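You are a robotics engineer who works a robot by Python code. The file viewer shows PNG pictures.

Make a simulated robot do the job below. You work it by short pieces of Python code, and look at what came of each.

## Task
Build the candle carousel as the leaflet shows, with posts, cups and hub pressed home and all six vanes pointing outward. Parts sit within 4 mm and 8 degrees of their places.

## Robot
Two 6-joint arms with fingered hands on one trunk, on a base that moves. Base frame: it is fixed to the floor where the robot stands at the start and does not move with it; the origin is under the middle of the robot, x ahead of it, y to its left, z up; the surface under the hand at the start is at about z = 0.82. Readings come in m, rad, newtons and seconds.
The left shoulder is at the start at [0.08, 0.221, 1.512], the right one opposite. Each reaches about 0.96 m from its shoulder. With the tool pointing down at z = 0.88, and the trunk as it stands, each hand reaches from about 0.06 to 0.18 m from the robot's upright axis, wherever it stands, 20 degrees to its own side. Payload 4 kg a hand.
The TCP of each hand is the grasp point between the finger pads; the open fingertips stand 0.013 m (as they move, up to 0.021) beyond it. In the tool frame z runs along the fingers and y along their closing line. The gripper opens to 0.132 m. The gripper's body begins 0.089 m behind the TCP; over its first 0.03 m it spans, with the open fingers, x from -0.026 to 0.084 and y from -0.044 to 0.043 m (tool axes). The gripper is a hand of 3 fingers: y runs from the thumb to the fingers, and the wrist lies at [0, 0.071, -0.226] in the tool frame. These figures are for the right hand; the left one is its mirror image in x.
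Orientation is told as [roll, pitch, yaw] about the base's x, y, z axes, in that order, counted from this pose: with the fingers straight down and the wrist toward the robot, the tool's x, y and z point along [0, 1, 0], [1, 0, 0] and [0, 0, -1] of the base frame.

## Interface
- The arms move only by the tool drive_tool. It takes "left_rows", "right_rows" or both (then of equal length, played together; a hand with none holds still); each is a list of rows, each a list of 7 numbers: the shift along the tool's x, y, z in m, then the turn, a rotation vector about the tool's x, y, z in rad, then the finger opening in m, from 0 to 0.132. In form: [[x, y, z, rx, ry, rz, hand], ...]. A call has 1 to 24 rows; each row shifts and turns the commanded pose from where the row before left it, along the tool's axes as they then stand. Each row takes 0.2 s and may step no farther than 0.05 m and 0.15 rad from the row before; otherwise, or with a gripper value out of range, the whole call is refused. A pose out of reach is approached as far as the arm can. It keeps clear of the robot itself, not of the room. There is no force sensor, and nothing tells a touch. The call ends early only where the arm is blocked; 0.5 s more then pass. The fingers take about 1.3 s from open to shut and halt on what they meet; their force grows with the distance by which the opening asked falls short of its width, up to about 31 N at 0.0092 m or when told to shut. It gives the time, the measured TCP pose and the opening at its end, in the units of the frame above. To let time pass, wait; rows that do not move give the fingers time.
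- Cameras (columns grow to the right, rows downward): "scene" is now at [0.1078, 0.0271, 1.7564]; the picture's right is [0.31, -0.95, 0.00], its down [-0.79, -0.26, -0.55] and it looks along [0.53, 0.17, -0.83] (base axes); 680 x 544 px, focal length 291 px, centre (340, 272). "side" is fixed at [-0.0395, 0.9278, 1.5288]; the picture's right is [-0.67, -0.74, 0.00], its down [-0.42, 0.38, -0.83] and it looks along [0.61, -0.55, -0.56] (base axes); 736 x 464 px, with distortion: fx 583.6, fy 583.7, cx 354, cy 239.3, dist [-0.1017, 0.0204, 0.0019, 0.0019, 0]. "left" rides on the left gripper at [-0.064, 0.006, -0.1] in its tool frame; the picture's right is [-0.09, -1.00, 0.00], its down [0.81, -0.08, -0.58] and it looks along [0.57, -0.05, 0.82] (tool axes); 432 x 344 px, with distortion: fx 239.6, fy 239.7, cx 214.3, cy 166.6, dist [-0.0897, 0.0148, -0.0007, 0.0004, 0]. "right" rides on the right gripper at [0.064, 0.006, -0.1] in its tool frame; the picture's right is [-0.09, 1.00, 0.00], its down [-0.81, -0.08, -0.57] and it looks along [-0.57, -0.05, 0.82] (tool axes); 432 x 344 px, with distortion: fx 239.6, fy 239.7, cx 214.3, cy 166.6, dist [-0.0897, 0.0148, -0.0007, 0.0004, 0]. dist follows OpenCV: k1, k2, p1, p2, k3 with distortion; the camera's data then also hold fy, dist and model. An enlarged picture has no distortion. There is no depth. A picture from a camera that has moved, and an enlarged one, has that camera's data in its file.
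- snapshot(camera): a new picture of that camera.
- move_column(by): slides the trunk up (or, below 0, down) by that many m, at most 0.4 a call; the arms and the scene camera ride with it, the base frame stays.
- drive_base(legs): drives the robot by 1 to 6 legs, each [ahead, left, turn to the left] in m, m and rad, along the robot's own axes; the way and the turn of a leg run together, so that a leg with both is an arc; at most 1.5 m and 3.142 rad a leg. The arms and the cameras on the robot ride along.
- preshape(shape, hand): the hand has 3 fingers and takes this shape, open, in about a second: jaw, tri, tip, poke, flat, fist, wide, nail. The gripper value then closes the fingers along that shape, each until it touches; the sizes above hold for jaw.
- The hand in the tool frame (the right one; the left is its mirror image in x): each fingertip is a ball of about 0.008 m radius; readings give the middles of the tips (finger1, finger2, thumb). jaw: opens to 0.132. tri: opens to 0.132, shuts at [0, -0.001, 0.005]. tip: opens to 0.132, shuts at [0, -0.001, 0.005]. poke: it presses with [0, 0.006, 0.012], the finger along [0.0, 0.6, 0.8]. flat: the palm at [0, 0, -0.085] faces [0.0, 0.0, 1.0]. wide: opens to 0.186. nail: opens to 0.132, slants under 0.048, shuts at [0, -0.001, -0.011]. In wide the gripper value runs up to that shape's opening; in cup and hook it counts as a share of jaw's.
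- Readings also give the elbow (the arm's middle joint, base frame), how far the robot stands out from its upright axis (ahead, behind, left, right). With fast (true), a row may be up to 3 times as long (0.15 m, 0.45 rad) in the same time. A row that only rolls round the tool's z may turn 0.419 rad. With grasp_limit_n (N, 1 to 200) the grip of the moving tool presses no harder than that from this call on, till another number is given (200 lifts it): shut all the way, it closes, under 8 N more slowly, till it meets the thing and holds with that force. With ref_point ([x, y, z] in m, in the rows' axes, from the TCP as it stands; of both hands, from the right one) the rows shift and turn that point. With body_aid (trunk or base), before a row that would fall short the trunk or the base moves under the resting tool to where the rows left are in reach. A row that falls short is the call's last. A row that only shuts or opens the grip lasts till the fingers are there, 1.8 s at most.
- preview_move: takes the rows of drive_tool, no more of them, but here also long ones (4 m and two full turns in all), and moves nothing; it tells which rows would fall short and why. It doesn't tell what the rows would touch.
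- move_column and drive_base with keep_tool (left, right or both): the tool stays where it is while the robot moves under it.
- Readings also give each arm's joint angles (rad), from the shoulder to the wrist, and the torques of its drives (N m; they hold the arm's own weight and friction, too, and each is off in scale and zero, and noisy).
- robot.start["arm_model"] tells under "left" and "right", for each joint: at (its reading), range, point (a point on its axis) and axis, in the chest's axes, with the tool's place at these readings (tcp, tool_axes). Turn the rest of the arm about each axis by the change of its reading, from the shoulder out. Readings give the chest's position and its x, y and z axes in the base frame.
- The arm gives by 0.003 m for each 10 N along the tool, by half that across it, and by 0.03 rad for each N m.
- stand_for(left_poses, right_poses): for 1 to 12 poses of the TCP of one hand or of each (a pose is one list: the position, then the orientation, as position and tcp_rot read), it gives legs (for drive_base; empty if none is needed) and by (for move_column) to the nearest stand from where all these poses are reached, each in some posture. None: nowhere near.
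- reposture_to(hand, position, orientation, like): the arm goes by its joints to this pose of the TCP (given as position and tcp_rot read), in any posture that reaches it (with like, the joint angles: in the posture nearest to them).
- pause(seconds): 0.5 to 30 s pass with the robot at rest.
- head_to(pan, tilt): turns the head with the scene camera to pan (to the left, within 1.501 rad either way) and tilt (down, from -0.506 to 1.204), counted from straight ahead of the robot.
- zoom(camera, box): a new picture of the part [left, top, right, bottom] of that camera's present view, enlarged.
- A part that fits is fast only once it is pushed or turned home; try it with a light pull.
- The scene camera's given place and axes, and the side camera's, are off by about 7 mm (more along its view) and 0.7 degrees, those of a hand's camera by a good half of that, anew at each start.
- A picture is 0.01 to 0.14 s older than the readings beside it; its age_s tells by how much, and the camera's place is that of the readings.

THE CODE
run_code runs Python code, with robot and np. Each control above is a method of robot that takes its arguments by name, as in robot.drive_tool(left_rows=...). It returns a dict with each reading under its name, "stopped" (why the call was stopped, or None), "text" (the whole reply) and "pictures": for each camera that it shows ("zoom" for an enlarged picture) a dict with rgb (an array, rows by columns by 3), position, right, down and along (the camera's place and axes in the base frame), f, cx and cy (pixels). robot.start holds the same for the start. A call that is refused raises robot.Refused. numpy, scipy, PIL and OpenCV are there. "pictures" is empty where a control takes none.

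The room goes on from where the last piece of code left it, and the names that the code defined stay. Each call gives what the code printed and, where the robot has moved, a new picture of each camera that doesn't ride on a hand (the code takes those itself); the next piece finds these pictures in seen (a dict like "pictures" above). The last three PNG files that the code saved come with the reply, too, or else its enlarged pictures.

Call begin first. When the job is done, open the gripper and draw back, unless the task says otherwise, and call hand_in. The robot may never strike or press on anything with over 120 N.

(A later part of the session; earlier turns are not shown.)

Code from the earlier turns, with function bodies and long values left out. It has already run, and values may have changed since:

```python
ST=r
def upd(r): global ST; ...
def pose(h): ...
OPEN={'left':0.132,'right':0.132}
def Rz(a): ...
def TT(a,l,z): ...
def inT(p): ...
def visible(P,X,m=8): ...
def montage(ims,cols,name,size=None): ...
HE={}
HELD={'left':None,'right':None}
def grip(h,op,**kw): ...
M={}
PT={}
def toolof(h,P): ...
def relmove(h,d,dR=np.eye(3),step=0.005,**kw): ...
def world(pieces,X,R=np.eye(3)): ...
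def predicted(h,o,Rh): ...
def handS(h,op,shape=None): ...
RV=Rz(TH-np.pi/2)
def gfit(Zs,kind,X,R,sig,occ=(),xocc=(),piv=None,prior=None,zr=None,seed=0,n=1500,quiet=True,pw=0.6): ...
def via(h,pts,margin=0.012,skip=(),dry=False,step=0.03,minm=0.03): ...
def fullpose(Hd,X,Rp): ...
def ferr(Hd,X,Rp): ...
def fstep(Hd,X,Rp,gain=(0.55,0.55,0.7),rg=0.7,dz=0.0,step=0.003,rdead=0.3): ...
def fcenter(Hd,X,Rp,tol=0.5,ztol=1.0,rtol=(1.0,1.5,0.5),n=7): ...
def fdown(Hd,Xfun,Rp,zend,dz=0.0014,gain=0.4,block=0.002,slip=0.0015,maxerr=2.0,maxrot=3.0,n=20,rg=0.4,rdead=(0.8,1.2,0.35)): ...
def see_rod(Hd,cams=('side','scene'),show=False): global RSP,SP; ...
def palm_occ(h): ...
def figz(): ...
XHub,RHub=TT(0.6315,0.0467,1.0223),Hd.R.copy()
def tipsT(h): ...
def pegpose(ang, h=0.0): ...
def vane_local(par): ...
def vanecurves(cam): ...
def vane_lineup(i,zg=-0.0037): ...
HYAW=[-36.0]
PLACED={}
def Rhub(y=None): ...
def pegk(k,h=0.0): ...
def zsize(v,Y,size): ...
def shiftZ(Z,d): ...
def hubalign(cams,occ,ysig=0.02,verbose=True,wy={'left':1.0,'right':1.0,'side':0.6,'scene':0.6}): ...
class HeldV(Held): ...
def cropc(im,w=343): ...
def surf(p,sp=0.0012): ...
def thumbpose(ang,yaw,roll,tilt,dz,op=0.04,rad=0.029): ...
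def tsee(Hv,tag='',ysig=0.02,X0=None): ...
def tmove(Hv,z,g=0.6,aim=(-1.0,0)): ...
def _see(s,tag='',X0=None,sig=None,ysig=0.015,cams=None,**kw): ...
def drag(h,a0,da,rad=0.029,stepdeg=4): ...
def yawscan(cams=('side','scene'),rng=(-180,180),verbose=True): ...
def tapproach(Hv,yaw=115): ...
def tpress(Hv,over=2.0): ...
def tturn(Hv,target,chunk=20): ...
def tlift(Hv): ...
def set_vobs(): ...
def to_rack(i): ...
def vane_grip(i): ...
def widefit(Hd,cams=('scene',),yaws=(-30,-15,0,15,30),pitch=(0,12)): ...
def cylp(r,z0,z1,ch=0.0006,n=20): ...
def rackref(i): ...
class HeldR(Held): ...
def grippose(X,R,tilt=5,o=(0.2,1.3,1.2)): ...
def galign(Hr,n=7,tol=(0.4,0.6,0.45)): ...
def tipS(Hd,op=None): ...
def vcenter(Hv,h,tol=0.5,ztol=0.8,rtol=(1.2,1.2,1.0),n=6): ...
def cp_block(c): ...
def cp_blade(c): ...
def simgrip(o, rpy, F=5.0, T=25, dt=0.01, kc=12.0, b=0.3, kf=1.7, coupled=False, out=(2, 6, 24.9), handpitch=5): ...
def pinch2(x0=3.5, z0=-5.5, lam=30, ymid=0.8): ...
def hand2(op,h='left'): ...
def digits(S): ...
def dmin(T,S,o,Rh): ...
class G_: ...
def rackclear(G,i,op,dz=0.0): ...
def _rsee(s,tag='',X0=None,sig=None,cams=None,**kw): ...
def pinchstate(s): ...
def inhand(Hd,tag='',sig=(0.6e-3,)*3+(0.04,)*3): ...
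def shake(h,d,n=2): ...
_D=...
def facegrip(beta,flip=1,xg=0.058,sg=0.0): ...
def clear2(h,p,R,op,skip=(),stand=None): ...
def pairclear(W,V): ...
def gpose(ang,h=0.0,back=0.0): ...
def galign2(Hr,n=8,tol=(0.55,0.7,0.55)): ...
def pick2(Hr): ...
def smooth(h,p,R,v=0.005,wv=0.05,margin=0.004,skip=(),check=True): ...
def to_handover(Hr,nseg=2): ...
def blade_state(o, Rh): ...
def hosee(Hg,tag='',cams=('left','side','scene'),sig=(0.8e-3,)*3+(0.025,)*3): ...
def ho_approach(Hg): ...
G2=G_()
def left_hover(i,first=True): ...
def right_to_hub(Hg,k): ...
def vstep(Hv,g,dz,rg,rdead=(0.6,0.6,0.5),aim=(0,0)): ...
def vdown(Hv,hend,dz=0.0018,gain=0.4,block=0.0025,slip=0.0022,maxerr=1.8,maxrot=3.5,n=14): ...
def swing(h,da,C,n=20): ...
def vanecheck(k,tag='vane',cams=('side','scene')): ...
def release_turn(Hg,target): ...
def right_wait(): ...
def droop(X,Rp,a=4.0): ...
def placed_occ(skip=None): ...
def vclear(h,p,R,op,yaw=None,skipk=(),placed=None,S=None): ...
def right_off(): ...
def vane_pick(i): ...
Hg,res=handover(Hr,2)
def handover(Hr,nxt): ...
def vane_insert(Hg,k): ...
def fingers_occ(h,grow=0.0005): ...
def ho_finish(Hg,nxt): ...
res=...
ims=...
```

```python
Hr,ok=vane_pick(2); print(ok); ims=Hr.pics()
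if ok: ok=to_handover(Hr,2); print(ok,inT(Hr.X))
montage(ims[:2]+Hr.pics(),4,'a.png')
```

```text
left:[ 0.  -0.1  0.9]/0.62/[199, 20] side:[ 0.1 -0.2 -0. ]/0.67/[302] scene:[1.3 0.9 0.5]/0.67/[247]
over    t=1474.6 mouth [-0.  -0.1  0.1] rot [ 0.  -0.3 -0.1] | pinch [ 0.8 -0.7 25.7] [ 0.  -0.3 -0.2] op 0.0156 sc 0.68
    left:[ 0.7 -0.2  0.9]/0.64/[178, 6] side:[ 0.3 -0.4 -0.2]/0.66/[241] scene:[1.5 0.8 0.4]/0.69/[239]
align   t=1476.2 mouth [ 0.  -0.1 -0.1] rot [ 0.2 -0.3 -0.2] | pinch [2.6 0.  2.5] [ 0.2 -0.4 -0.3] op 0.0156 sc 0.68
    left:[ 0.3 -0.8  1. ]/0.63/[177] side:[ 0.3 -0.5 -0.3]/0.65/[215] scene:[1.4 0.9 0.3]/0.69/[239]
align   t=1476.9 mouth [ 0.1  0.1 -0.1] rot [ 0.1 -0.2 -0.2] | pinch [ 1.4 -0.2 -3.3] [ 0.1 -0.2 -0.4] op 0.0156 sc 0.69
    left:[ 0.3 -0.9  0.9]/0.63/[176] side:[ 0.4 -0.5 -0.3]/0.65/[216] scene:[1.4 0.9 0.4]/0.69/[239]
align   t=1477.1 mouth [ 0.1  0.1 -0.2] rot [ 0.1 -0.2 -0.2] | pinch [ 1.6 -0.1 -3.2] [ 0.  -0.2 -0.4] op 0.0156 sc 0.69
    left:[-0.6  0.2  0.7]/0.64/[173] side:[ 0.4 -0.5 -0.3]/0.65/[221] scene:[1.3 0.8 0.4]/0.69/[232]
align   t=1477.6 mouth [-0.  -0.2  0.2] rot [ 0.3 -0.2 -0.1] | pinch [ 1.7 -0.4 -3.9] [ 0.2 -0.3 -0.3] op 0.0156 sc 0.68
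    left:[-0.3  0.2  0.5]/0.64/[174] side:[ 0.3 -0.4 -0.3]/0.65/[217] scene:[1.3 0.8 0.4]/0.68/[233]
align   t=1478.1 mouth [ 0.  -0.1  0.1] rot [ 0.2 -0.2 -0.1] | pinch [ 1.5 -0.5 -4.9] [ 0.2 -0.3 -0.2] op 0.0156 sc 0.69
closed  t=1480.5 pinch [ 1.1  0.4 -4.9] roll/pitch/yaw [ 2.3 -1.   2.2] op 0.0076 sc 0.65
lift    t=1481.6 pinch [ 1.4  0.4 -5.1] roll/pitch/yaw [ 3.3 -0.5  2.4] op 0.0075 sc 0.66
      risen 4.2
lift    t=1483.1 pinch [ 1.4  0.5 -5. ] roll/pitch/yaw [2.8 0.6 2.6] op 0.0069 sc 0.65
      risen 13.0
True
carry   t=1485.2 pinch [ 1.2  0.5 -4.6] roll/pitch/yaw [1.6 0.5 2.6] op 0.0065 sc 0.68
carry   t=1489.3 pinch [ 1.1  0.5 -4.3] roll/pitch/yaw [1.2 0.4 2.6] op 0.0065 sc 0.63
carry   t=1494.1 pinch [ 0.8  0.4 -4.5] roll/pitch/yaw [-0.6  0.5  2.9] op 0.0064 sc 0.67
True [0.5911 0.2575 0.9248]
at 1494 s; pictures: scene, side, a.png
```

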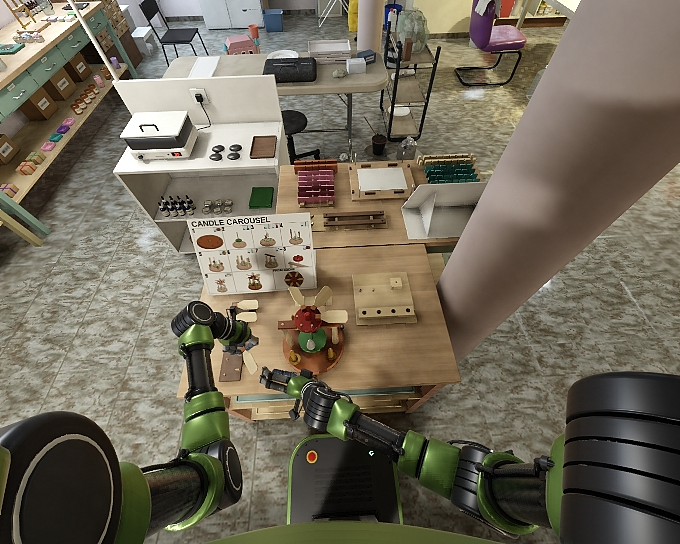

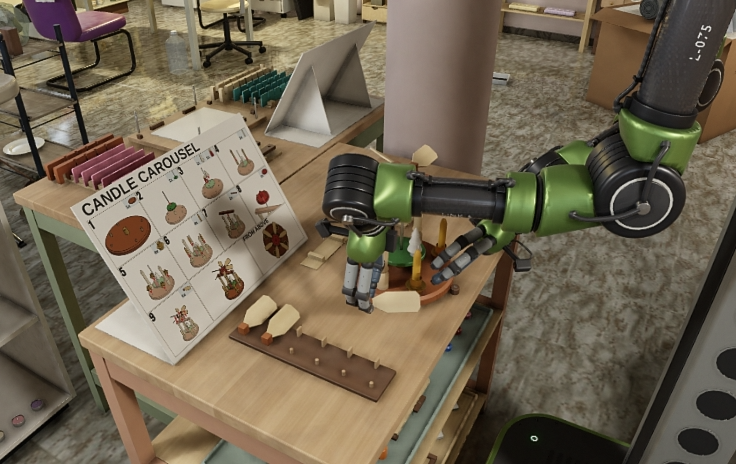

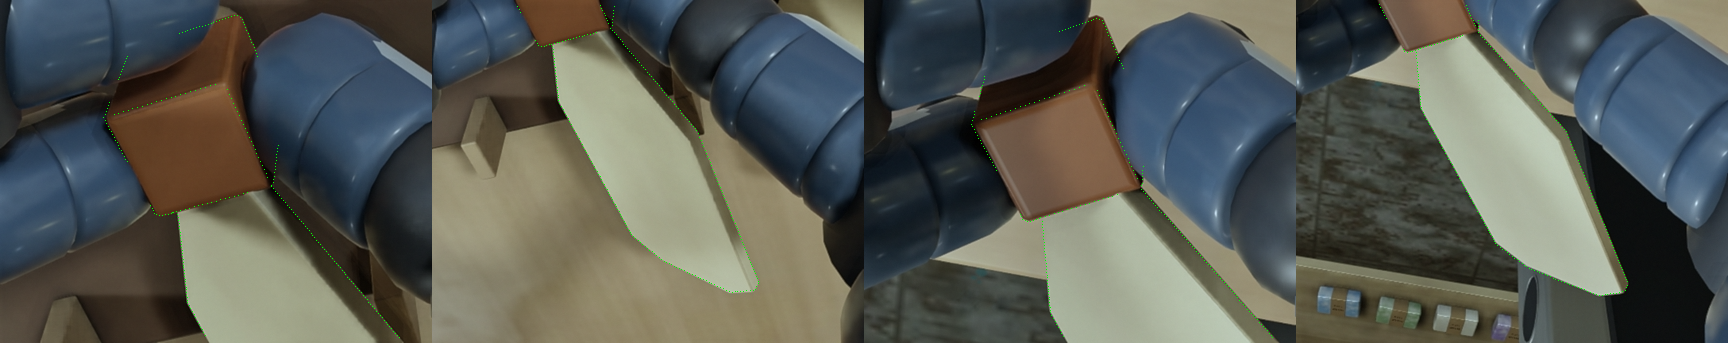

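```python
def _see(s,tag='',X0=None,sig=None,ysig=0.015,cams=None,**kw):
    h=s.h; X,R=predicted(h,s.o,s.Rh) if X0 is None else X0; fo=fingers_occ(h); po=palm_occ(h); pl=placed_occ(s.k); cams=((h,) if h=='left' else ())+tuple(s.cams if cams is None else cams); y0=HYAW[0]
    g='right' if h=='left' else 'left'
    if np.linalg.norm(pose(g)[0]-XHub)<0.25: fo=fo+fingers_occ(g)
    s.hocc=fo+po+pl+world(M['vane'],X,R); Vs,s.Zh,sh=hubalign(cams,s.hocc,ysig); Zs=[]
    if h in Vs: t,Rm=toolof(h,Vs[h].P); t=t+sh[h]
    else: t,Rm=pose(h); t=t+sh['scene']*[1,1,0.5]
    if X0 is None: X,R=t+Rm@s.o,Rm@s.Rh
    elif s.k in PLACED: dR=Rz(np.radians(HYAW[0]-y0)); X,R=XHub+dR@(X-XHub),dR@R
    for c in cams:
        for dz,size in (s.spots if c in HE else [((0.035,0,-0.005),0.06)]):
            Y=X+R@np.array(dz)-sh[c]
            if visible(Vs[c].P,Y): Zs.append(shiftZ(zsize(Vs[c],Y,size),sh[c]))
    s.xocc=placed_occ(s.k); s.fo=fo
    X,R=gfit(Zs,'vane',X,R,sig or s.sig,occ=fo,xocc=s.xocc,piv=np.array([0.02,0,-0.005]),n=1200)
    s.X,s.R,s.Zs,s.t,s.Rm=X,R,Zs,t,Rm; s.o,s.Rh=Rm.T@(X-t),Rm.T@R; s.register(); s.tr=pose(h)[0]; e,w=s.rel()
    print(f'{tag:7s} t={ST["time_s"]} mouth rad/tan/up',e.round(1),'rot',w.round(1),'| in hand',(s.o*1000).round(1),'op',ST[h+'_opening'],'sc %.2f'%gfit.score,gfit.n)
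    return X,R
HeldV.see=_see
Hg,res=handover(Hr,3); print(res)
if res=='ok': res=vane_insert(Hg,1); print(res,getattr(Hg,'over',None)); montage(Hg.hpics()+Hg.pics(),4,'a.png')
else: montage(Hg.p1,3,'a.png')
```

```text
far     t=1494.1 vane [0.5917 0.2574 0.9257] right-cam shift [-0.9  0.2 -1.3] | x,s,n [116.5  44.1   2.7] [-2.   0.6 -0.1] op 0.0312 sc 0.67 0.66
in      t=1496.0 vane [0.5917 0.2577 0.9255] right-cam shift [-1.9  0.2 -1.2] | x,s,n [87.  19.3  0.3] [ 0.8 -0.2  0.2] op 0.0312 sc 0.67 0.65
in      t=1497.8 vane [0.5915 0.2582 0.9256] right-cam shift [-2.1  0.3 -1.2] | x,s,n [57.4  0.1  0.7] [5.3 0.5 0.1] op 0.0312 sc 0.66 0.66
in      t=1498.3 vane [0.5913 0.2582 0.9256] right-cam shift [-1.6  0.1 -1.5] | x,s,n [57.9 -0.1 -0.3] [2.3 0.5 0.1] op 0.0312 sc 0.66 0.66
in      t=1498.9 vane [0.5914 0.2581 0.9257] right-cam shift [-1.7 -0.2 -1.4] | x,s,n [57.4 -0.4  0.1] [ 0.8  0.1 -0. ] op 0.0312 sc 0.66 0.66
near    t=1500.5 vane [0.5914 0.2579 0.9256] right-cam shift [ 1.   0.1 -1.4] | x,s,n [59.1 -2.4  0.1] [ 0.8 -1.3 -0. ] op 0.0089 sc 0.65 0.64
closed  t=1502.7 vane [0.5913 0.2579 0.9255] right-cam shift [-1.2  0.4 -1.3] | x,s,n [57.4 -1.1  0.1] [ 0.9 -0.4  0.1] op 0.0051 sc 0.66 0.66
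   tip gap 0.0153
taken   t=1504.6 vane [0.593  0.2553 0.9237] right-cam shift [-1.5  0.  -1.6] | x,s,n [57.  -1.2 -0.3] [ 2.5 -3.  -3.1] op 0.0051 sc 0.68 0.63
alone   t=1506.2 vane [0.5927 0.2557 0.9241] right-cam shift [-0.9  0.  -2.7] | x,s,n [57.4 -1.   0. ] [ 3.3 -3.3 -2.9] op 0.0051 sc 0.66 0.60
   leg [0.62 0.33 0.96] (0.027, 'otherarm') 0.208 0.04
   leg [0.6451 0.3399 0.8746] (0.0307, 'vrack') 0.537 0.03
ok
   leg [0.5022 0.2137 0.9784] (0.0268, 'vp') 0.213 0.04
   leg [0.4922 0.1987 1.1134] (0.0209, 'otherarm') 0.497 0.03
   leg [0.5488 0.0081 1.1129] (0.0148, 'vp') 0.356 0.04
   hub yaw 144.3 side:144.6/[-2.5  2.9  0.6]/0.63/357 scene:143.8/[-2.1  1.2  0.4]/0.67/209
high    t=1521.4 mouth rad/tan/up [-0.4 -3.3 66.9] rot [ 0.9 -0.7  1.4] | in hand [-34.3   0.2  50.5] op 0.0039 sc 0.68 [220, 97]
   hub yaw 144.5 side:145.1/[-2.8  3.3  0.8]/0.64/356 scene:143.8/[-2.1  1.   0.3]/0.66/245
hover   t=1523.7 mouth rad/tan/up [ 1.7  2.  24.2] rot [ 0.  -0.8 -1.9] | in hand [-36.6  -0.5  49.2] op 0.0035 sc 0.68 [213, 99]
   hub yaw 144.7 side:145.1/[-3.   3.7  1.2]/0.63/346 scene:144.3/[-2.2  1.2  0.5]/0.66/257
centre  t=1525.3 mouth rad/tan/up [ 0.3  0.6 14.5] rot [-0.1 -0.3 -1.3] | in hand [-36.1  -1.7  50.7] op 0.0035 sc 0.68 [212, 96]
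   hub yaw 144.7 side:145.1/[-3.1  3.9  1.4]/0.63/336 scene:144.2/[-2.3  1.2  0.5]/0.66/248
centre  t=1525.9 mouth rad/tan/up [-0.5  0.  13.8] rot [-1.  -0.3 -0.7] | in hand [-36.8  -1.6  48.9] op 0.0035 sc 0.68 [213, 97]
   centred
   hub yaw 144.8 side:145.1/[-3.2  4.2  1.5]/0.63/336 scene:144.3/[-2.2  1.2  0.5]/0.66/257
down    t=1526.5 mouth rad/tan/up [ 0.1  0.3 11.6] rot [-1.1 -0.3 -1.1] | in hand [-36.4  -1.8  48.8] op 0.0035 sc 0.68 [211, 94]
   hub yaw 144.9 side:145.1/[-3.3  4.2  1.6]/0.63/325 scene:144.5/[-2.3  1.2  0.7]/0.65/258
down    t=1527.1 mouth rad/tan/up [ 0.2  0.7 10.7] rot [-0.9  0.2 -1.1] | in hand [-38.1  -1.3  48.6] op 0.0029 sc 0.68 [212, 97]
   hub yaw 144.9 side:145.1/[-3.3  4.2  1.6]/0.63/328 scene:144.5/[-2.4  1.1  0.7]/0.66/256
down    t=1527.7 mouth rad/tan/up [ 0.2  0.9 10.4] rot [-1.4  1.1 -0.8] | in hand [-39.1  -0.9  49.6] op 0.0028 sc 0.69 [211, 98]
   hub yaw 145.0 side:144.9/[-3.6  3.2  1.9]/0.64/329 scene:145.0/[-2.3 -0.4  0.7]/0.65/258
down    t=1528.2 mouth rad/tan/up [ 0.3  1.  10.3] rot [-1.1  2.4 -0.4] | in hand [-38.9   1.3  47.8] op 0.0028 sc 0.67 [208, 100]
blocked 0.003626581843544934
at 1528 s; pictures: scene, side, a.png
```

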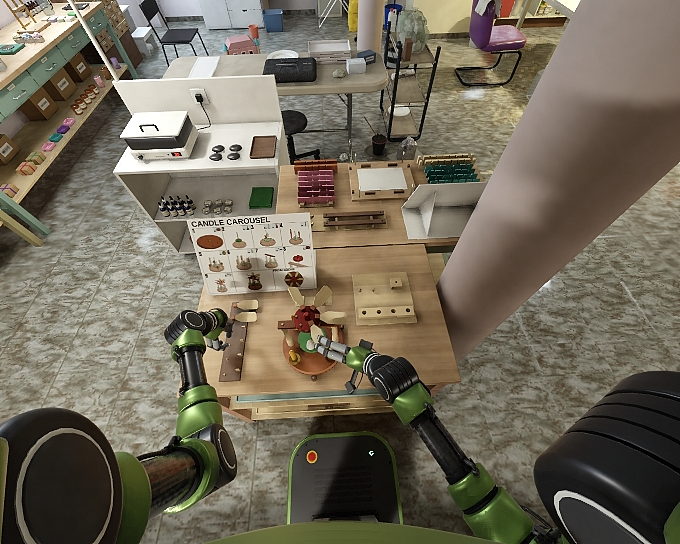

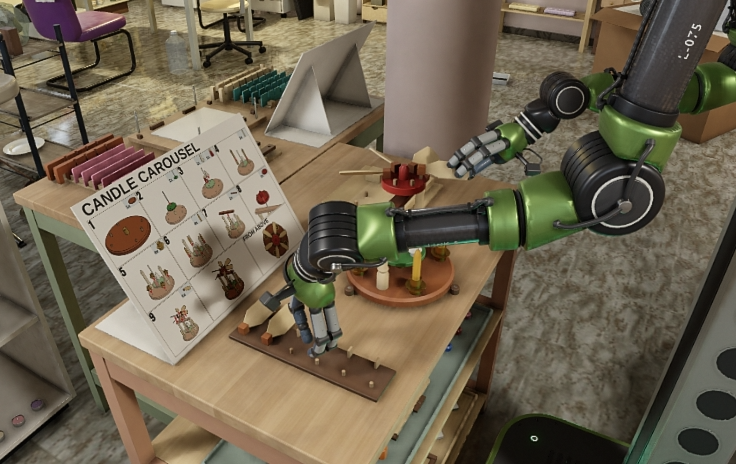

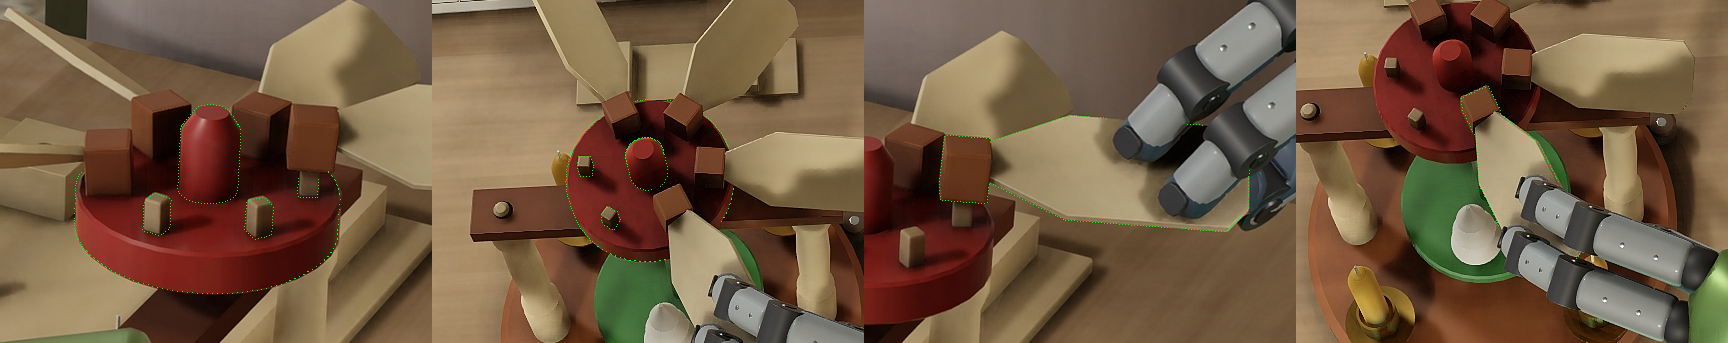

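```python
def vdown(Hv,hend,dz=0.0018,gain=0.55,block=0.0022,slip=0.006,maxerr=1.8,maxrot=3.5,n=14):
    z0=Hv.X[2]; cmd=0; o0=Hv.o.copy(); Hv.over=0
    for i in range(n):
        e,w=Hv.rel(); rem=e[2]/1000-hend
        if rem<0.0005: return 'there'
        d=min(dz,rem+0.0002); g=gain if e[2]>9.5 else gain*0.4
        if 10.4<e[2]<12.6 and np.abs(e[:2]).max()>0.45: d=0.0002
        vstep(Hv,(g,g),-d,0.4,(1.2,1.0,0.8)); cmd+=d; Hv.see('down'); e,w=Hv.rel(); Hv.over=cmd-(z0-Hv.X[2])
        if Hv.over>block and e[2]>2: return 'blocked'
        if Hv.over>block: return 'there'
        if np.linalg.norm(o0-Hv.o)>slip: return 'slid'
        if np.hypot(*e[:2])>maxerr: return 'off'
        if np.abs(w).max()>maxrot: return 'turned'
    return 'max'
relmove('right',[0,0,0.0055],step=0.002); Hg.sig=(1e-3,)*3+(0.025,)*3; Hg.see('up'); Hg.sig=(0.9e-3,)*3+(0.015,)*3
if vcenter(Hg,0.0125,tol=0.5,ztol=0.9,rtol=(1.2,1.2,1.0),n=7): print(vdown(Hg,0.0),Hg.over)
montage(Hg.hpics()+Hg.pics(),4,'a.png')
```

```text
hub yaw 144.7 side:145.1/[-3.2  4.1  1.5]/0.61/353 scene:144.2/[-2.3  1.2  0.8]/0.66/250
up      t=1529.1 mouth rad/tan/up [-0.4 -1.4 13.4] rot [-1.9  1.2  1.5] | in hand [-36.6  -0.   49.7] op 0.0025 sc 0.67 [211, 97]
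   hub yaw 144.8 side:145.1/[-3.2  4.   1.4]/0.63/339 scene:144.4/[-2.3  1.1  0.8]/0.66/257
centre  t=1529.7 mouth rad/tan/up [ 0.1 -0.6 13.4] rot [-0.5 -0.1  0.1] | in hand [-37.7   0.4  51.2] op 0.0025 sc 0.68 [212, 99]
   hub yaw 144.8 side:145.1/[-3.2  4.1  1.5]/0.63/340 scene:144.3/[-2.3  1.1  0.8]/0.66/251
centre  t=1530.0 mouth rad/tan/up [ 0.3 -0.8 13.2] rot [-0.5 -0.3  0.3] | in hand [-37.5   0.4  51.3] op 0.0025 sc 0.69 [211, 98]
   hub yaw 144.9 side:145.1/[-3.2  4.1  1.5]/0.63/339 scene:144.6/[-2.4  1.1  0.9]/0.66/247
centre  t=1530.7 mouth rad/tan/up [ 0.1 -0.7 12.8] rot [-0.8 -0.2  0.2] | in hand [-36.3  -1.2  50.1] op 0.0025 sc 0.67 [213, 96]
   hub yaw 144.7 side:145.2/[-3.3  4.2  1.5]/0.63/338 scene:144.1/[-2.3  1.2  0.8]/0.66/257
centre  t=1531.2 mouth rad/tan/up [-0.3 -0.1 12.8] rot [-0.6 -0.   0.4] | in hand [-36.2  -1.5  50.3] op 0.0025 sc 0.68 [213, 96]
   centred
   hub yaw 144.9 side:145.2/[-3.3  4.2  1.6]/0.63/326 scene:144.4/[-2.4  1.1  0.7]/0.66/257
down    t=1531.8 mouth rad/tan/up [-0.6 -0.1 11.2] rot [-0.1  0.2  0.1] | in hand [-37.7  -0.7  50. ] op 0.0025 sc 0.68 [211, 100]
   hub yaw 144.8 side:145.2/[-3.4  4.4  1.7]/0.63/332 scene:144.3/[-2.3  1.1  0.5]/0.66/257
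down    t=1532.2 mouth rad/tan/up [-0.4  0.2 11.2] rot [-0.5  0.4  0.2] | in hand [-37.7  -0.2  49.8] op 0.0025 sc 0.68 [211, 100]
   hub yaw 144.4 side:145.0/[-2.9  4.1  1.3]/0.63/325 scene:143.6/[-1.9  1.2  0.3]/0.66/259
down    t=1532.8 mouth rad/tan/up [0.7 0.2 8.5] rot [ 0.2 -0.4  1.3] | in hand [-36.4   0.1  51. ] op 0.0024 sc 0.68 [210, 98]
   hub yaw 144.6 side:144.9/[-3.   3.4  1.1]/0.63/319 scene:144.3/[-2.2  1.1  0.4]/0.65/256
down    t=1533.3 mouth rad/tan/up [ 0.3 -0.7  6.5] rot [ 0.5 -0.7  0.7] | in hand [-36.3   0.1  48.8] op 0.0024 sc 0.68 [211, 98]
   hub yaw 144.2 side:144.3/[-2.5  2.2  0.7]/0.63/317 scene:144.1/[-2.1  0.5  0.6]/0.65/261
down    t=1534.1 mouth rad/tan/up [0.2 0.4 4.8] rot [ 0.7 -0.5  1.4] | in hand [-36.5   0.   51.5] op 0.0024 sc 0.68 [211, 98]
   hub yaw 144.4 side:144.4/[-2.2  2.3  0.4]/0.64/308 scene:144.3/[-2.4  1.   0.7]/0.65/259
down    t=1534.7 mouth rad/tan/up [0.3 0.2 2.7] rot [ 0.9 -0.4  0.7] | in hand [-36.2   0.8  50.9] op 0.0024 sc 0.69 [211, 96]
   hub yaw 144.5 side:144.4/[-2.4  2.3  0.5]/0.64/305 scene:144.7/[-2.4  0.8  0.7]/0.65/262
down    t=1535.2 mouth rad/tan/up [ 0.3 -0.1  1.3] rot [ 0.9 -0.3  0.6] | in hand [-35.7   0.5  50.3] op 0.0024 sc 0.68 [212, 95]
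   hub yaw 144.4 side:144.2/[-2.5  1.6  0.6]/0.64/307 scene:144.7/[-2.4  0.1  0.7]/0.65/261
down    t=1535.7 mouth rad/tan/up [0.2 0.  1.1] rot [1.  0.7 0.9] | in hand [-36.    1.5  50. ] op 0.0024 sc 0.68 [212, 98]
   hub yaw 144.4 side:144.2/[-2.4  1.4  0.5]/0.64/308 scene:144.6/[-2.3 -0.   0.7]/0.64/263
down    t=1536.2 mouth rad/tan/up [0.1 0.7 0.6] rot [1.1 1.4 0.8] | in hand [-37.2   1.5  50.8] op 0.0027 sc 0.68 [212, 100]
   hub yaw 144.5 side:144.4/[-2.5  1.2  0.6]/0.64/305 scene:144.6/[-2.4 -0.5  0.5]/0.64/260
down    t=1536.8 mouth rad/tan/up [0.1 1.  0.7] rot [1.1 2.4 0.2] | in hand [-38.    3.2  49.4] op 0.0032 sc 0.68 [213, 100]
there 0.002522937182340328
at 1537 s; pictures: scene, side, a.png
```

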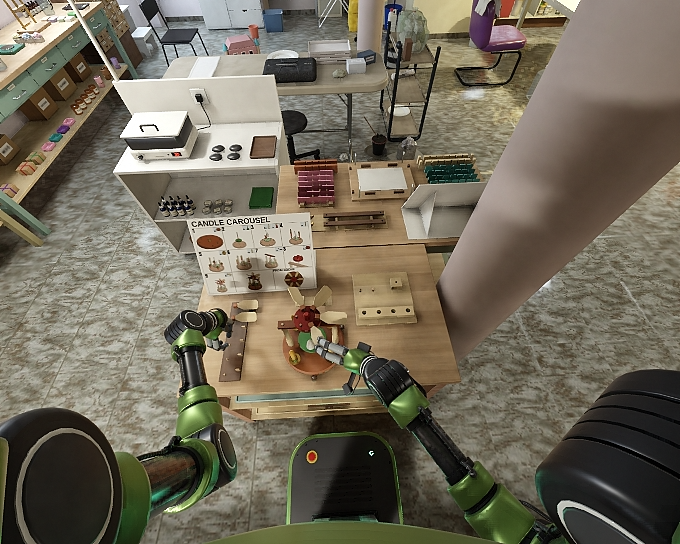

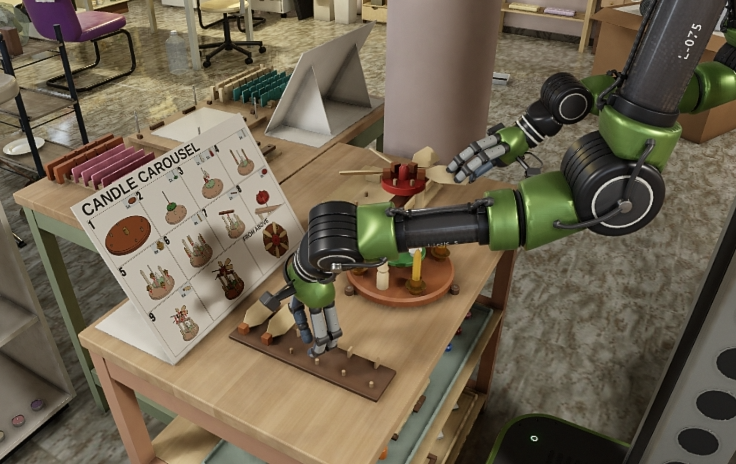

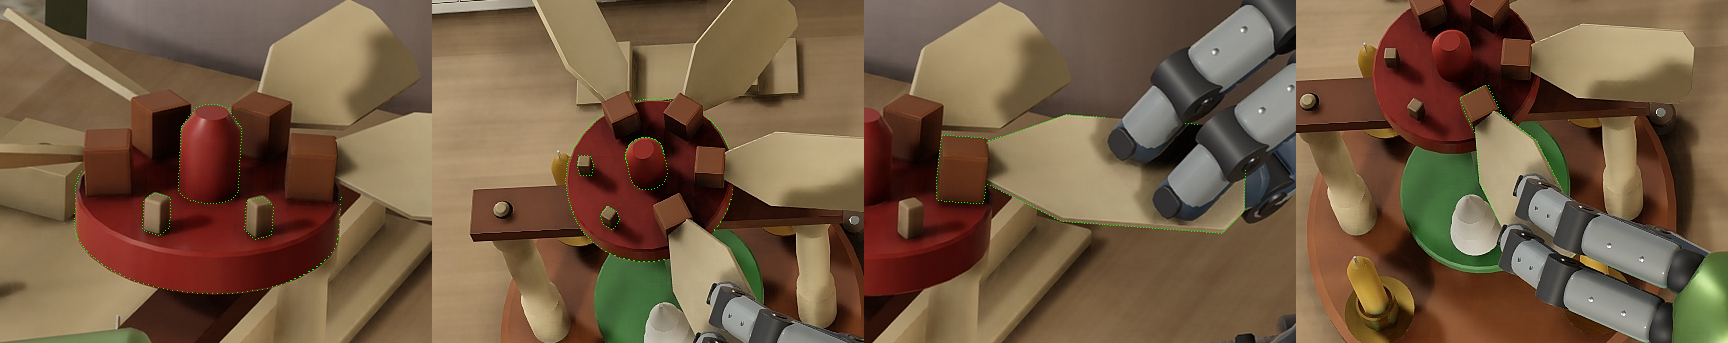

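```python
release_turn(Hg,204); right_off(); right_wait(); yawscan(rng=(-20,20)); ims=[]
for k in (1,2,3,4): vanecheck(k); ims+=vanecheck.p
montage(ims,4,'a.png')
```

```text
yawscan t=1538.0 143.9857188853203 score 0.96 2nd 0.54
   yawscan t=1543.2 171.49285944266015 score 0.95 2nd 0.49
   yawscan t=1547.9 203.0 score 0.97 2nd 0.53
   off clear 2.7
   leg [ 0.6173 -0.1243  1.1122] (0.0284, 'vp') 0.322 0.07
   leg [ 0.5542 -0.1065  1.1222] (0.0516, 'vp') 0.241 0.05
   leg [ 0.5014 -0.058   1.1206] (0.0522, 'vp') 0.191 0.21
   leg [0.452 0.07  1.035] (0.0266, 'vp') 0.191 0.04
   leg [0.5056 0.1625 0.946 ] (0.026, 'vp') 0.529 0.03
   yawscan t=1560.4 203.5 score 0.99 2nd 0.49
   hub yaw 203.5 side:203.7/[-2.3  2.6  0.5]/0.63/296 scene:203.3/[-2.3  1.2  0.4]/0.66/263
vane k=1 at 263.5 mouth [-0.  -0.4  0.8] rot [-2.2  4.4  0.4] sc 0.67
   hub yaw 203.6 side:203.8/[-2.5  3.1  0.7]/0.63/295 scene:203.3/[-2.3  1.2  0.5]/0.66/264
vane k=2 at 323.6 mouth [-0.1 -0.1  0. ] rot [ 0.   4.7 -0.2] sc 0.66
   hub yaw 203.6 side:203.8/[-2.6  3.3  0.9]/0.63/296 scene:203.3/[-2.3  1.2  0.5]/0.66/263
vane k=3 at 23.6 mouth [-0.5  0.5  0.7] rot [2.8 4.2 0.3] sc 0.66
   hub yaw 203.6 side:203.9/[-2.6  3.4  1. ]/0.63/296 scene:203.3/[-2.4  1.2  0.5]/0.66/263
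vane k=4 at 83.6 mouth [-0.2  0.5  0.8] rot [1.1 3.3 0.1] sc 0.66
at 1560 s; pictures: scene, side, a.png
```

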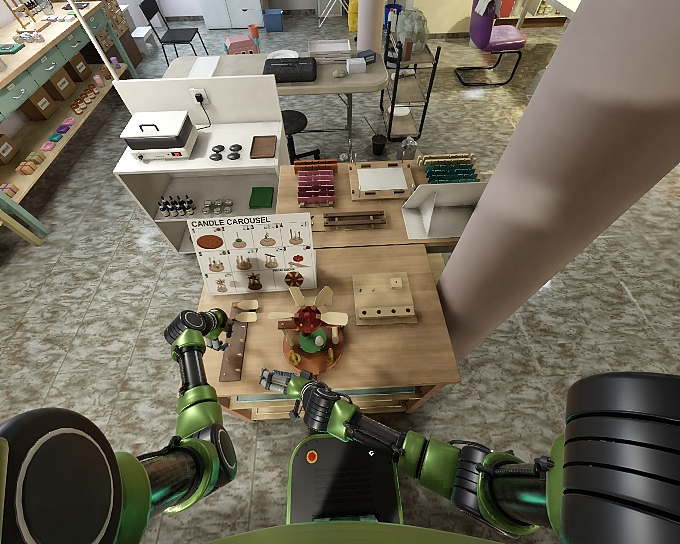

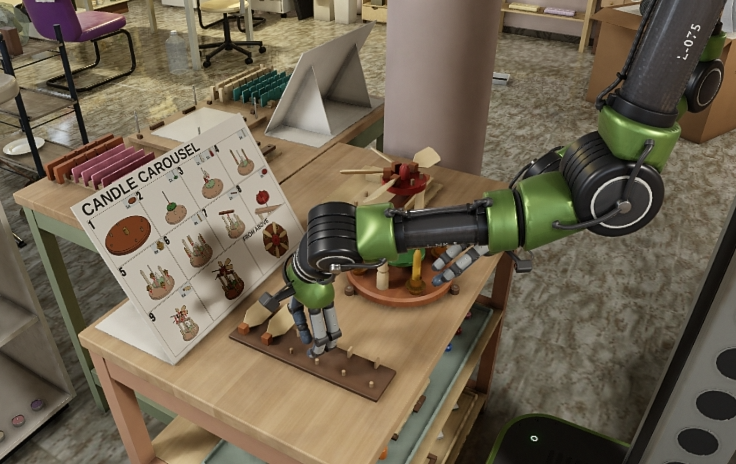

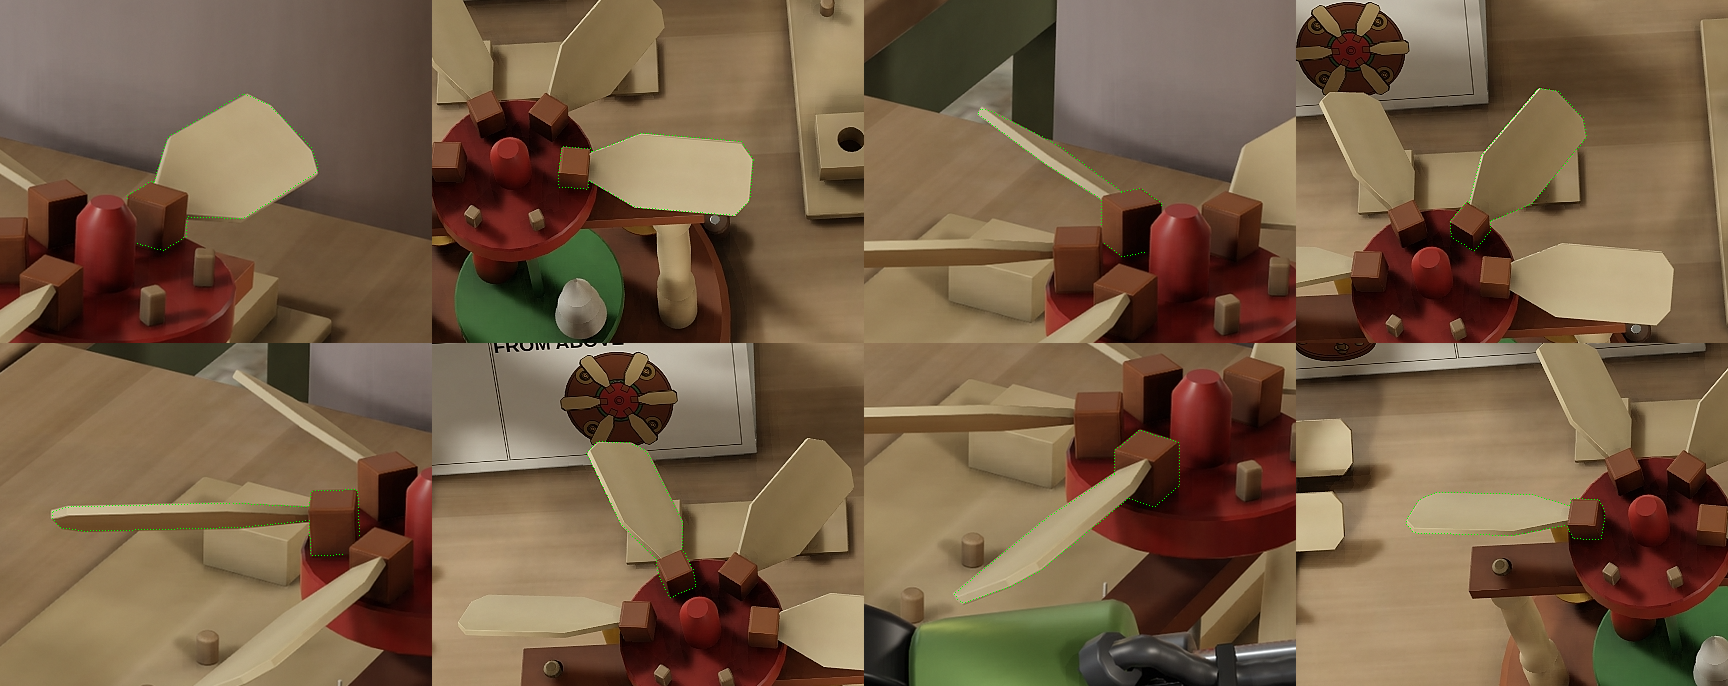

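```python
def left_hover(i):
    p,R=fullpose(G2,PT[f'v{i}']+[0,0,0.03],RV); t,Rm=pose('left'); a=inT(p)[0]
    if t[2]<0.92: via('left',[(t+[0,0,0.02],R),(p+[0,0,0.02],R),(p,R)],margin=0.008)
    else: via('left',[(TT(max(0.62,a-0.05),0.33,0.96),R),(p,R)],margin=0.008)
left_hover(1); Hr,ok=vane_pick(1); print(ok); ims=Hr.pics()
if ok: ok=to_handover(Hr,3); print(ok,inT(Hr.X))
montage(ims[:2]+Hr.pics(),4,'a.png')
```

```text
leg [0.6466 0.3376 0.8944] (0.0372, 'vrack') 0.797 0.03
   leg [0.745  0.3399 0.8946] (0.0311, 'v1#f') 0.797 0.03
   leg [0.745  0.3399 0.8746] (0.0134, 'v1#f') 0.858 0.03
    left:[ 0.2 -0.5 -0.2]/0.56/[94, 24] side:[ 0.1 -0.3  0.1]/0.66/[130] scene:[1.  1.1 0.5]/0.65/[126]
over    t=1563.9 mouth [-0.  -0.1 -0.2] rot [ 0.3 -0.2 -0.1] | pinch [ 1.1  1.2 24.4] [ 0.4 -0.  -0.3] op 0.0155 sc 0.67
    left:[-0.1 -0.1  0.2]/0.59/[87, 21] side:[ 0.3 -0.4 -0.1]/0.65/[125] scene:[1.4 0.8 0.3]/0.68/[111]
align   t=1565.4 mouth [-0.  -0.3 -0.5] rot [ 0.3 -0.5 -0. ] | pinch [ 1.9 -1.5  2.5] [ 0.3 -0.4 -0.2] op 0.0155 sc 0.67
    left:[ 0.5 -0.1  0. ]/0.68/[87] side:[ 0.2 -0.4 -0. ]/0.65/[115] scene:[1.3 0.7 0.3]/0.68/[109]
align   t=1566.2 mouth [ 0.2  0.  -0.7] rot [ 0.2 -0.3  0. ] | pinch [ 1.3 -0.5 -3.5] [ 0.4 -0.3 -0.2] op 0.0155 sc 0.67
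    left:[ 0.1 -0.2  0.3]/0.69/[86] side:[ 0.5 -0.6 -0.2]/0.65/[115] scene:[1.3 0.6 0.3]/0.68/[107]
align   t=1566.7 mouth [ 0.1 -0.1 -0.2] rot [ 0.3 -0.3  0. ] | pinch [ 1.4  0.5 -4.5] [ 0.4 -0.2 -0.2] op 0.0155 sc 0.67
closed  t=1569.3 pinch [ 1.8  0.8 -5.1] roll/pitch/yaw [ 3.5 -0.3  2.4] op 0.0082 sc 0.65
lift    t=1570.6 pinch [ 1.8  0.7 -5.1] roll/pitch/yaw [4.4 1.4 2.5] op 0.0082 sc 0.66
      risen 6.3
lift    t=1572.1 pinch [ 1.6  0.5 -4.9] roll/pitch/yaw [3.2 1.3 2.7] op 0.0079 sc 0.66
      risen 13.3
True
carry   t=1573.9 pinch [ 1.7  0.5 -5.2] roll/pitch/yaw [3.1 1.7 2.7] op 0.0079 sc 0.66
carry   t=1577.6 pinch [ 1.3  0.6 -4.7] roll/pitch/yaw [2.4 1.7 2.6] op 0.0079 sc 0.66
carry   t=1581.4 pinch [ 0.9  0.8 -3.8] roll/pitch/yaw [2.1 1.5 2.6] op 0.0079 sc 0.60
carry   t=1585.4 pinch [ 0.9  0.9 -4. ] roll/pitch/yaw [2.8 1.7 2.9] op 0.0079 sc 0.65
True [0.5883 0.2586 0.9264]
at 1585 s; pictures: scene, side, a.png
```

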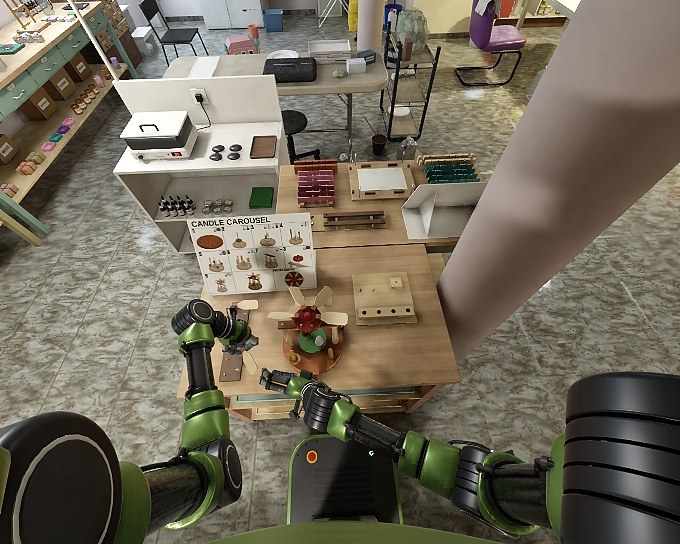

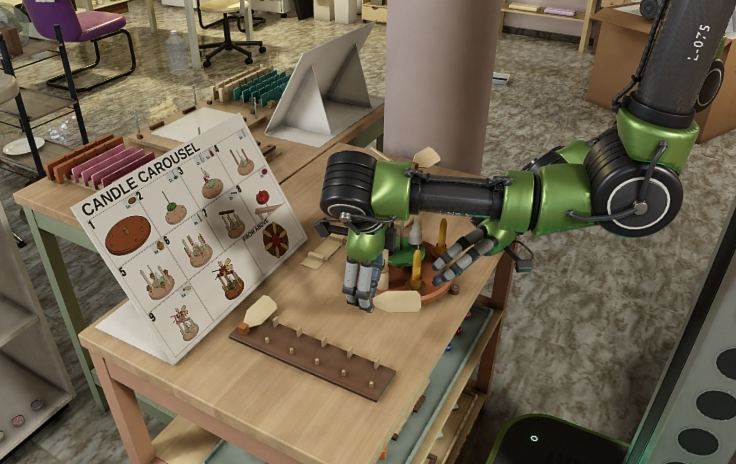

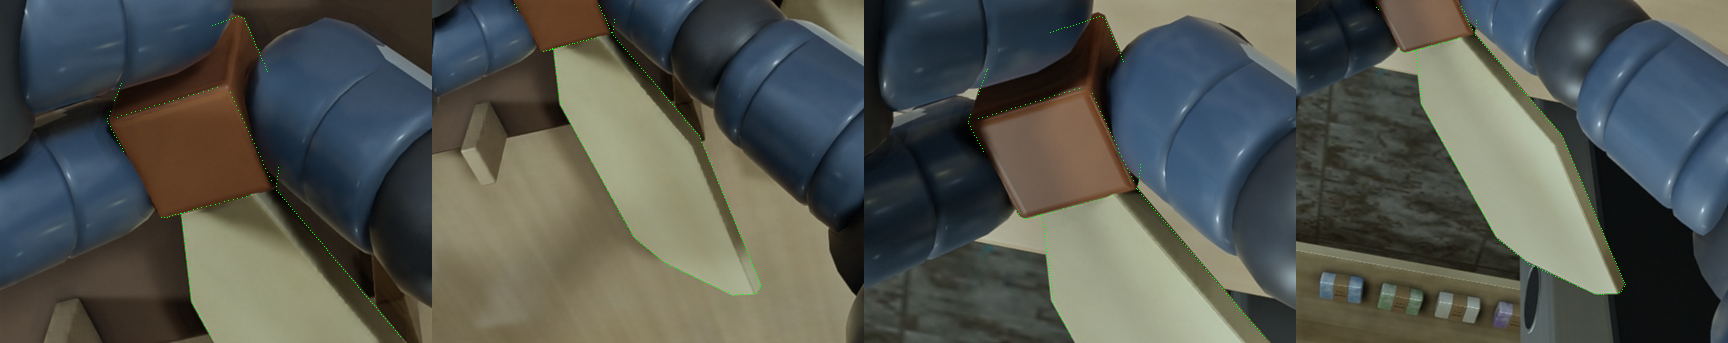

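```python
def vane_insert(Hg,k):
    if not right_to_hub(Hg,k): return 'not seen'
    Hg.sig=(0.9e-3,)*3+(0.015,)*3
    if not vcenter(Hg,0.0128,tol=0.55,ztol=1.0,rtol=(1.3,1.3,1.2),n=8): return 'not centred'
    return vdown(Hg,0.0003)
Hg,res=handover(Hr,3); print(res)
if res=='ok': res=vane_insert(Hg,0); print(res,getattr(Hg,'over',None)); montage(Hg.hpics()+Hg.pics(),4,'a.png')
else: montage(Hg.p1,3,'a.png')
```

```text
far     t=1585.4 vane [0.5897 0.2585 0.9283] right-cam shift [-1.6  1.  -1.3] | x,s,n [117.6  41.8  -0.5] [ 0.8  1.1 -0.1] op 0.029 sc 0.65 0.67
in      t=1587.3 vane [0.5897 0.2585 0.9281] right-cam shift [-1.9 -1.2 -1.4] | x,s,n [87.9 20.1 -0.4] [ 0.2  0.3 -0.4] op 0.029 sc 0.65 0.67
in      t=1589.3 vane [0.5896 0.2586 0.928 ] right-cam shift [-1.5 -0.3 -2.6] | x,s,n [56.8  1.1 -0.2] [-0.2 -0.  -0.3] op 0.029 sc 0.65 0.67
in      t=1589.8 vane [0.5897 0.2584 0.9282] right-cam shift [-2.7  0.2 -1.5] | x,s,n [57.5  0.4 -0.7] [-0.4  0.1 -0.4] op 0.029 sc 0.65 0.66
in      t=1590.5 vane [0.5896 0.2585 0.9282] right-cam shift [-1.4  0.5 -1.3] | x,s,n [58.8 -0.3  0.4] [-0.2  0.1 -0.3] op 0.029 sc 0.65 0.67
near    t=1591.7 vane [0.5893 0.2586 0.9277] right-cam shift [-0.8 -0.3 -1. ] | x,s,n [58.7 -0.6  0.5] [ 0.4 -0.1 -0.9] op 0.009 sc 0.65 0.64
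closed  t=1593.7 vane [0.5893 0.2586 0.9278] right-cam shift [-0.6  0.4 -0.9] | x,s,n [59.2 -0.7 -0.2] [ 1.8 -0.4 -0.9] op 0.0 sc 0.65 0.67
   tip gap 0.0157
taken   t=1595.5 vane [0.5898 0.2581 0.9279] right-cam shift [-0.7  0.3 -1.1] | x,s,n [59.2 -0.6 -0.1] [ 3.2 -0.6 -1.5] op 0.0 sc 0.69 0.67
alone   t=1597.0 vane [0.5902 0.2587 0.9276] right-cam shift [-0.8 -0.  -0.9] | x,s,n [59.6 -0.6 -0. ] [ 2.8 -0.5 -1.5] op 0.0 sc 0.62 0.67
   leg [0.62 0.33 0.96] (0.0214, 'otherarm') 0.195 0.04
   leg [0.6451 0.3399 0.8746] (0.0307, 'vrack') 0.537 0.03
ok
   leg [0.5016 0.2107 0.9763] (0.0265, 'vp') 0.239 0.04
   leg [0.4916 0.1957 1.1113] (0.024, 'otherarm') 0.528 0.03
   leg [0.5466 0.0076 1.1133] (0.0166, 'vp') 0.328 0.03
   hub yaw 203.7 side:203.9/[-2.6  3.4  1. ]/0.63/296 scene:203.4/[-2.1  1.4  0.2]/0.67/180
high    t=1612.3 mouth rad/tan/up [ 2.9 -6.1 64.8] rot [-1.6 -1.8  3.2] | in hand [-34.4   3.7  54.1] op 0.0 sc 0.66 [217, 102]
   hub yaw 204.1 side:204.5/[-2.8  3.2  1. ]/0.63/293 scene:203.4/[-2.2  1.2  0.2]/0.65/201
hover   t=1614.5 mouth rad/tan/up [ 1.6 -0.2 25.6] rot [-0.8 -0.7 -0.1] | in hand [-35.3   3.5  53.5] op 0.0 sc 0.69 [212, 104]
   hub yaw 204.1 side:204.5/[-2.6  2.9  0.9]/0.63/288 scene:203.4/[-2.2  1.2  0.3]/0.65/209
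centre  t=1616.1 mouth rad/tan/up [ 0.3  1.1 15. ] rot [-0.6 -0.4 -1. ] | in hand [-33.5   2.8  54. ] op 0.0 sc 0.67 [215, 95]
   hub yaw 203.9 side:204.4/[-2.7  3.2  1. ]/0.63/269 scene:203.3/[-2.   1.3  0.3]/0.65/215
centre  t=1616.6 mouth rad/tan/up [ 0.1 -0.2 13.2] rot [-0.3 -0.1  0.1] | in hand [-34.3   3.3  54.2] op 0.0 sc 0.67 [212, 97]
   centred
   hub yaw 204.1 side:204.5/[-2.6  3.1  0.9]/0.63/265 scene:203.5/[-2.   1.3  0.2]/0.65/216
down    t=1617.1 mouth rad/tan/up [ 0.2 -0.1 11.6] rot [-0.5 -0.3  0.3] | in hand [-34.7   2.7  54.2] op 0.0 sc 0.67 [212, 101]
   hub yaw 203.7 side:204.0/[-2.5  2.8  0.7]/0.63/265 scene:203.3/[-2.1  1.2  0.1]/0.65/216
down    t=1617.5 mouth rad/tan/up [-0.3  0.6 10.6] rot [-0.5  0.4  0.3] | in hand [-33.9   3.4  54.2] op 0.0 sc 0.67 [214, 96]
   hub yaw 203.8 side:204.0/[-2.5  2.3  0.8]/0.63/261 scene:203.6/[-2.   0.6  0. ]/0.65/221
down    t=1618.1 mouth rad/tan/up [ 0.2 -0.4 10.6] rot [-0.5  0.8  0.4] | in hand [-35.1   3.4  53.3] op 0.0 sc 0.67 [212, 105]
   hub yaw 203.6 side:204.0/[-2.9  1.9  0.7]/0.63/263 scene:203.3/[-2.3  0.4 -0.1]/0.64/221
down    t=1618.5 mouth rad/tan/up [ 0.3 -0.1  9.8] rot [-0.8  1.8  0.8] | in hand [-36.5   4.   53.9] op 0.0 sc 0.67 [212, 107]
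   hub yaw 203.6 side:203.8/[-2.9  1.9  0.7]/0.62/261 scene:203.4/[-2.4  0.1  0.4]/0.65/220
down    t=1619.3 mouth rad/tan/up [0.2 0.4 7. ] rot [-0.5  1.   1.5] | in hand [-35.1   4.1  53.7] op 0.0 sc 0.67 [212, 104]
   hub yaw 203.5 side:203.7/[-2.7  1.6  0.9]/0.63/257 scene:203.1/[-2.3 -0.4  0.5]/0.64/221
down    t=1619.9 mouth rad/tan/up [0.2 0.1 6.4] rot [-1.2  1.5  1.2] | in hand [-34.1   5.3  53.7] op 0.0 sc 0.67 [213, 102]
blocked 0.0024113071402244307
at 1620 s; pictures: scene, side, a.png
```

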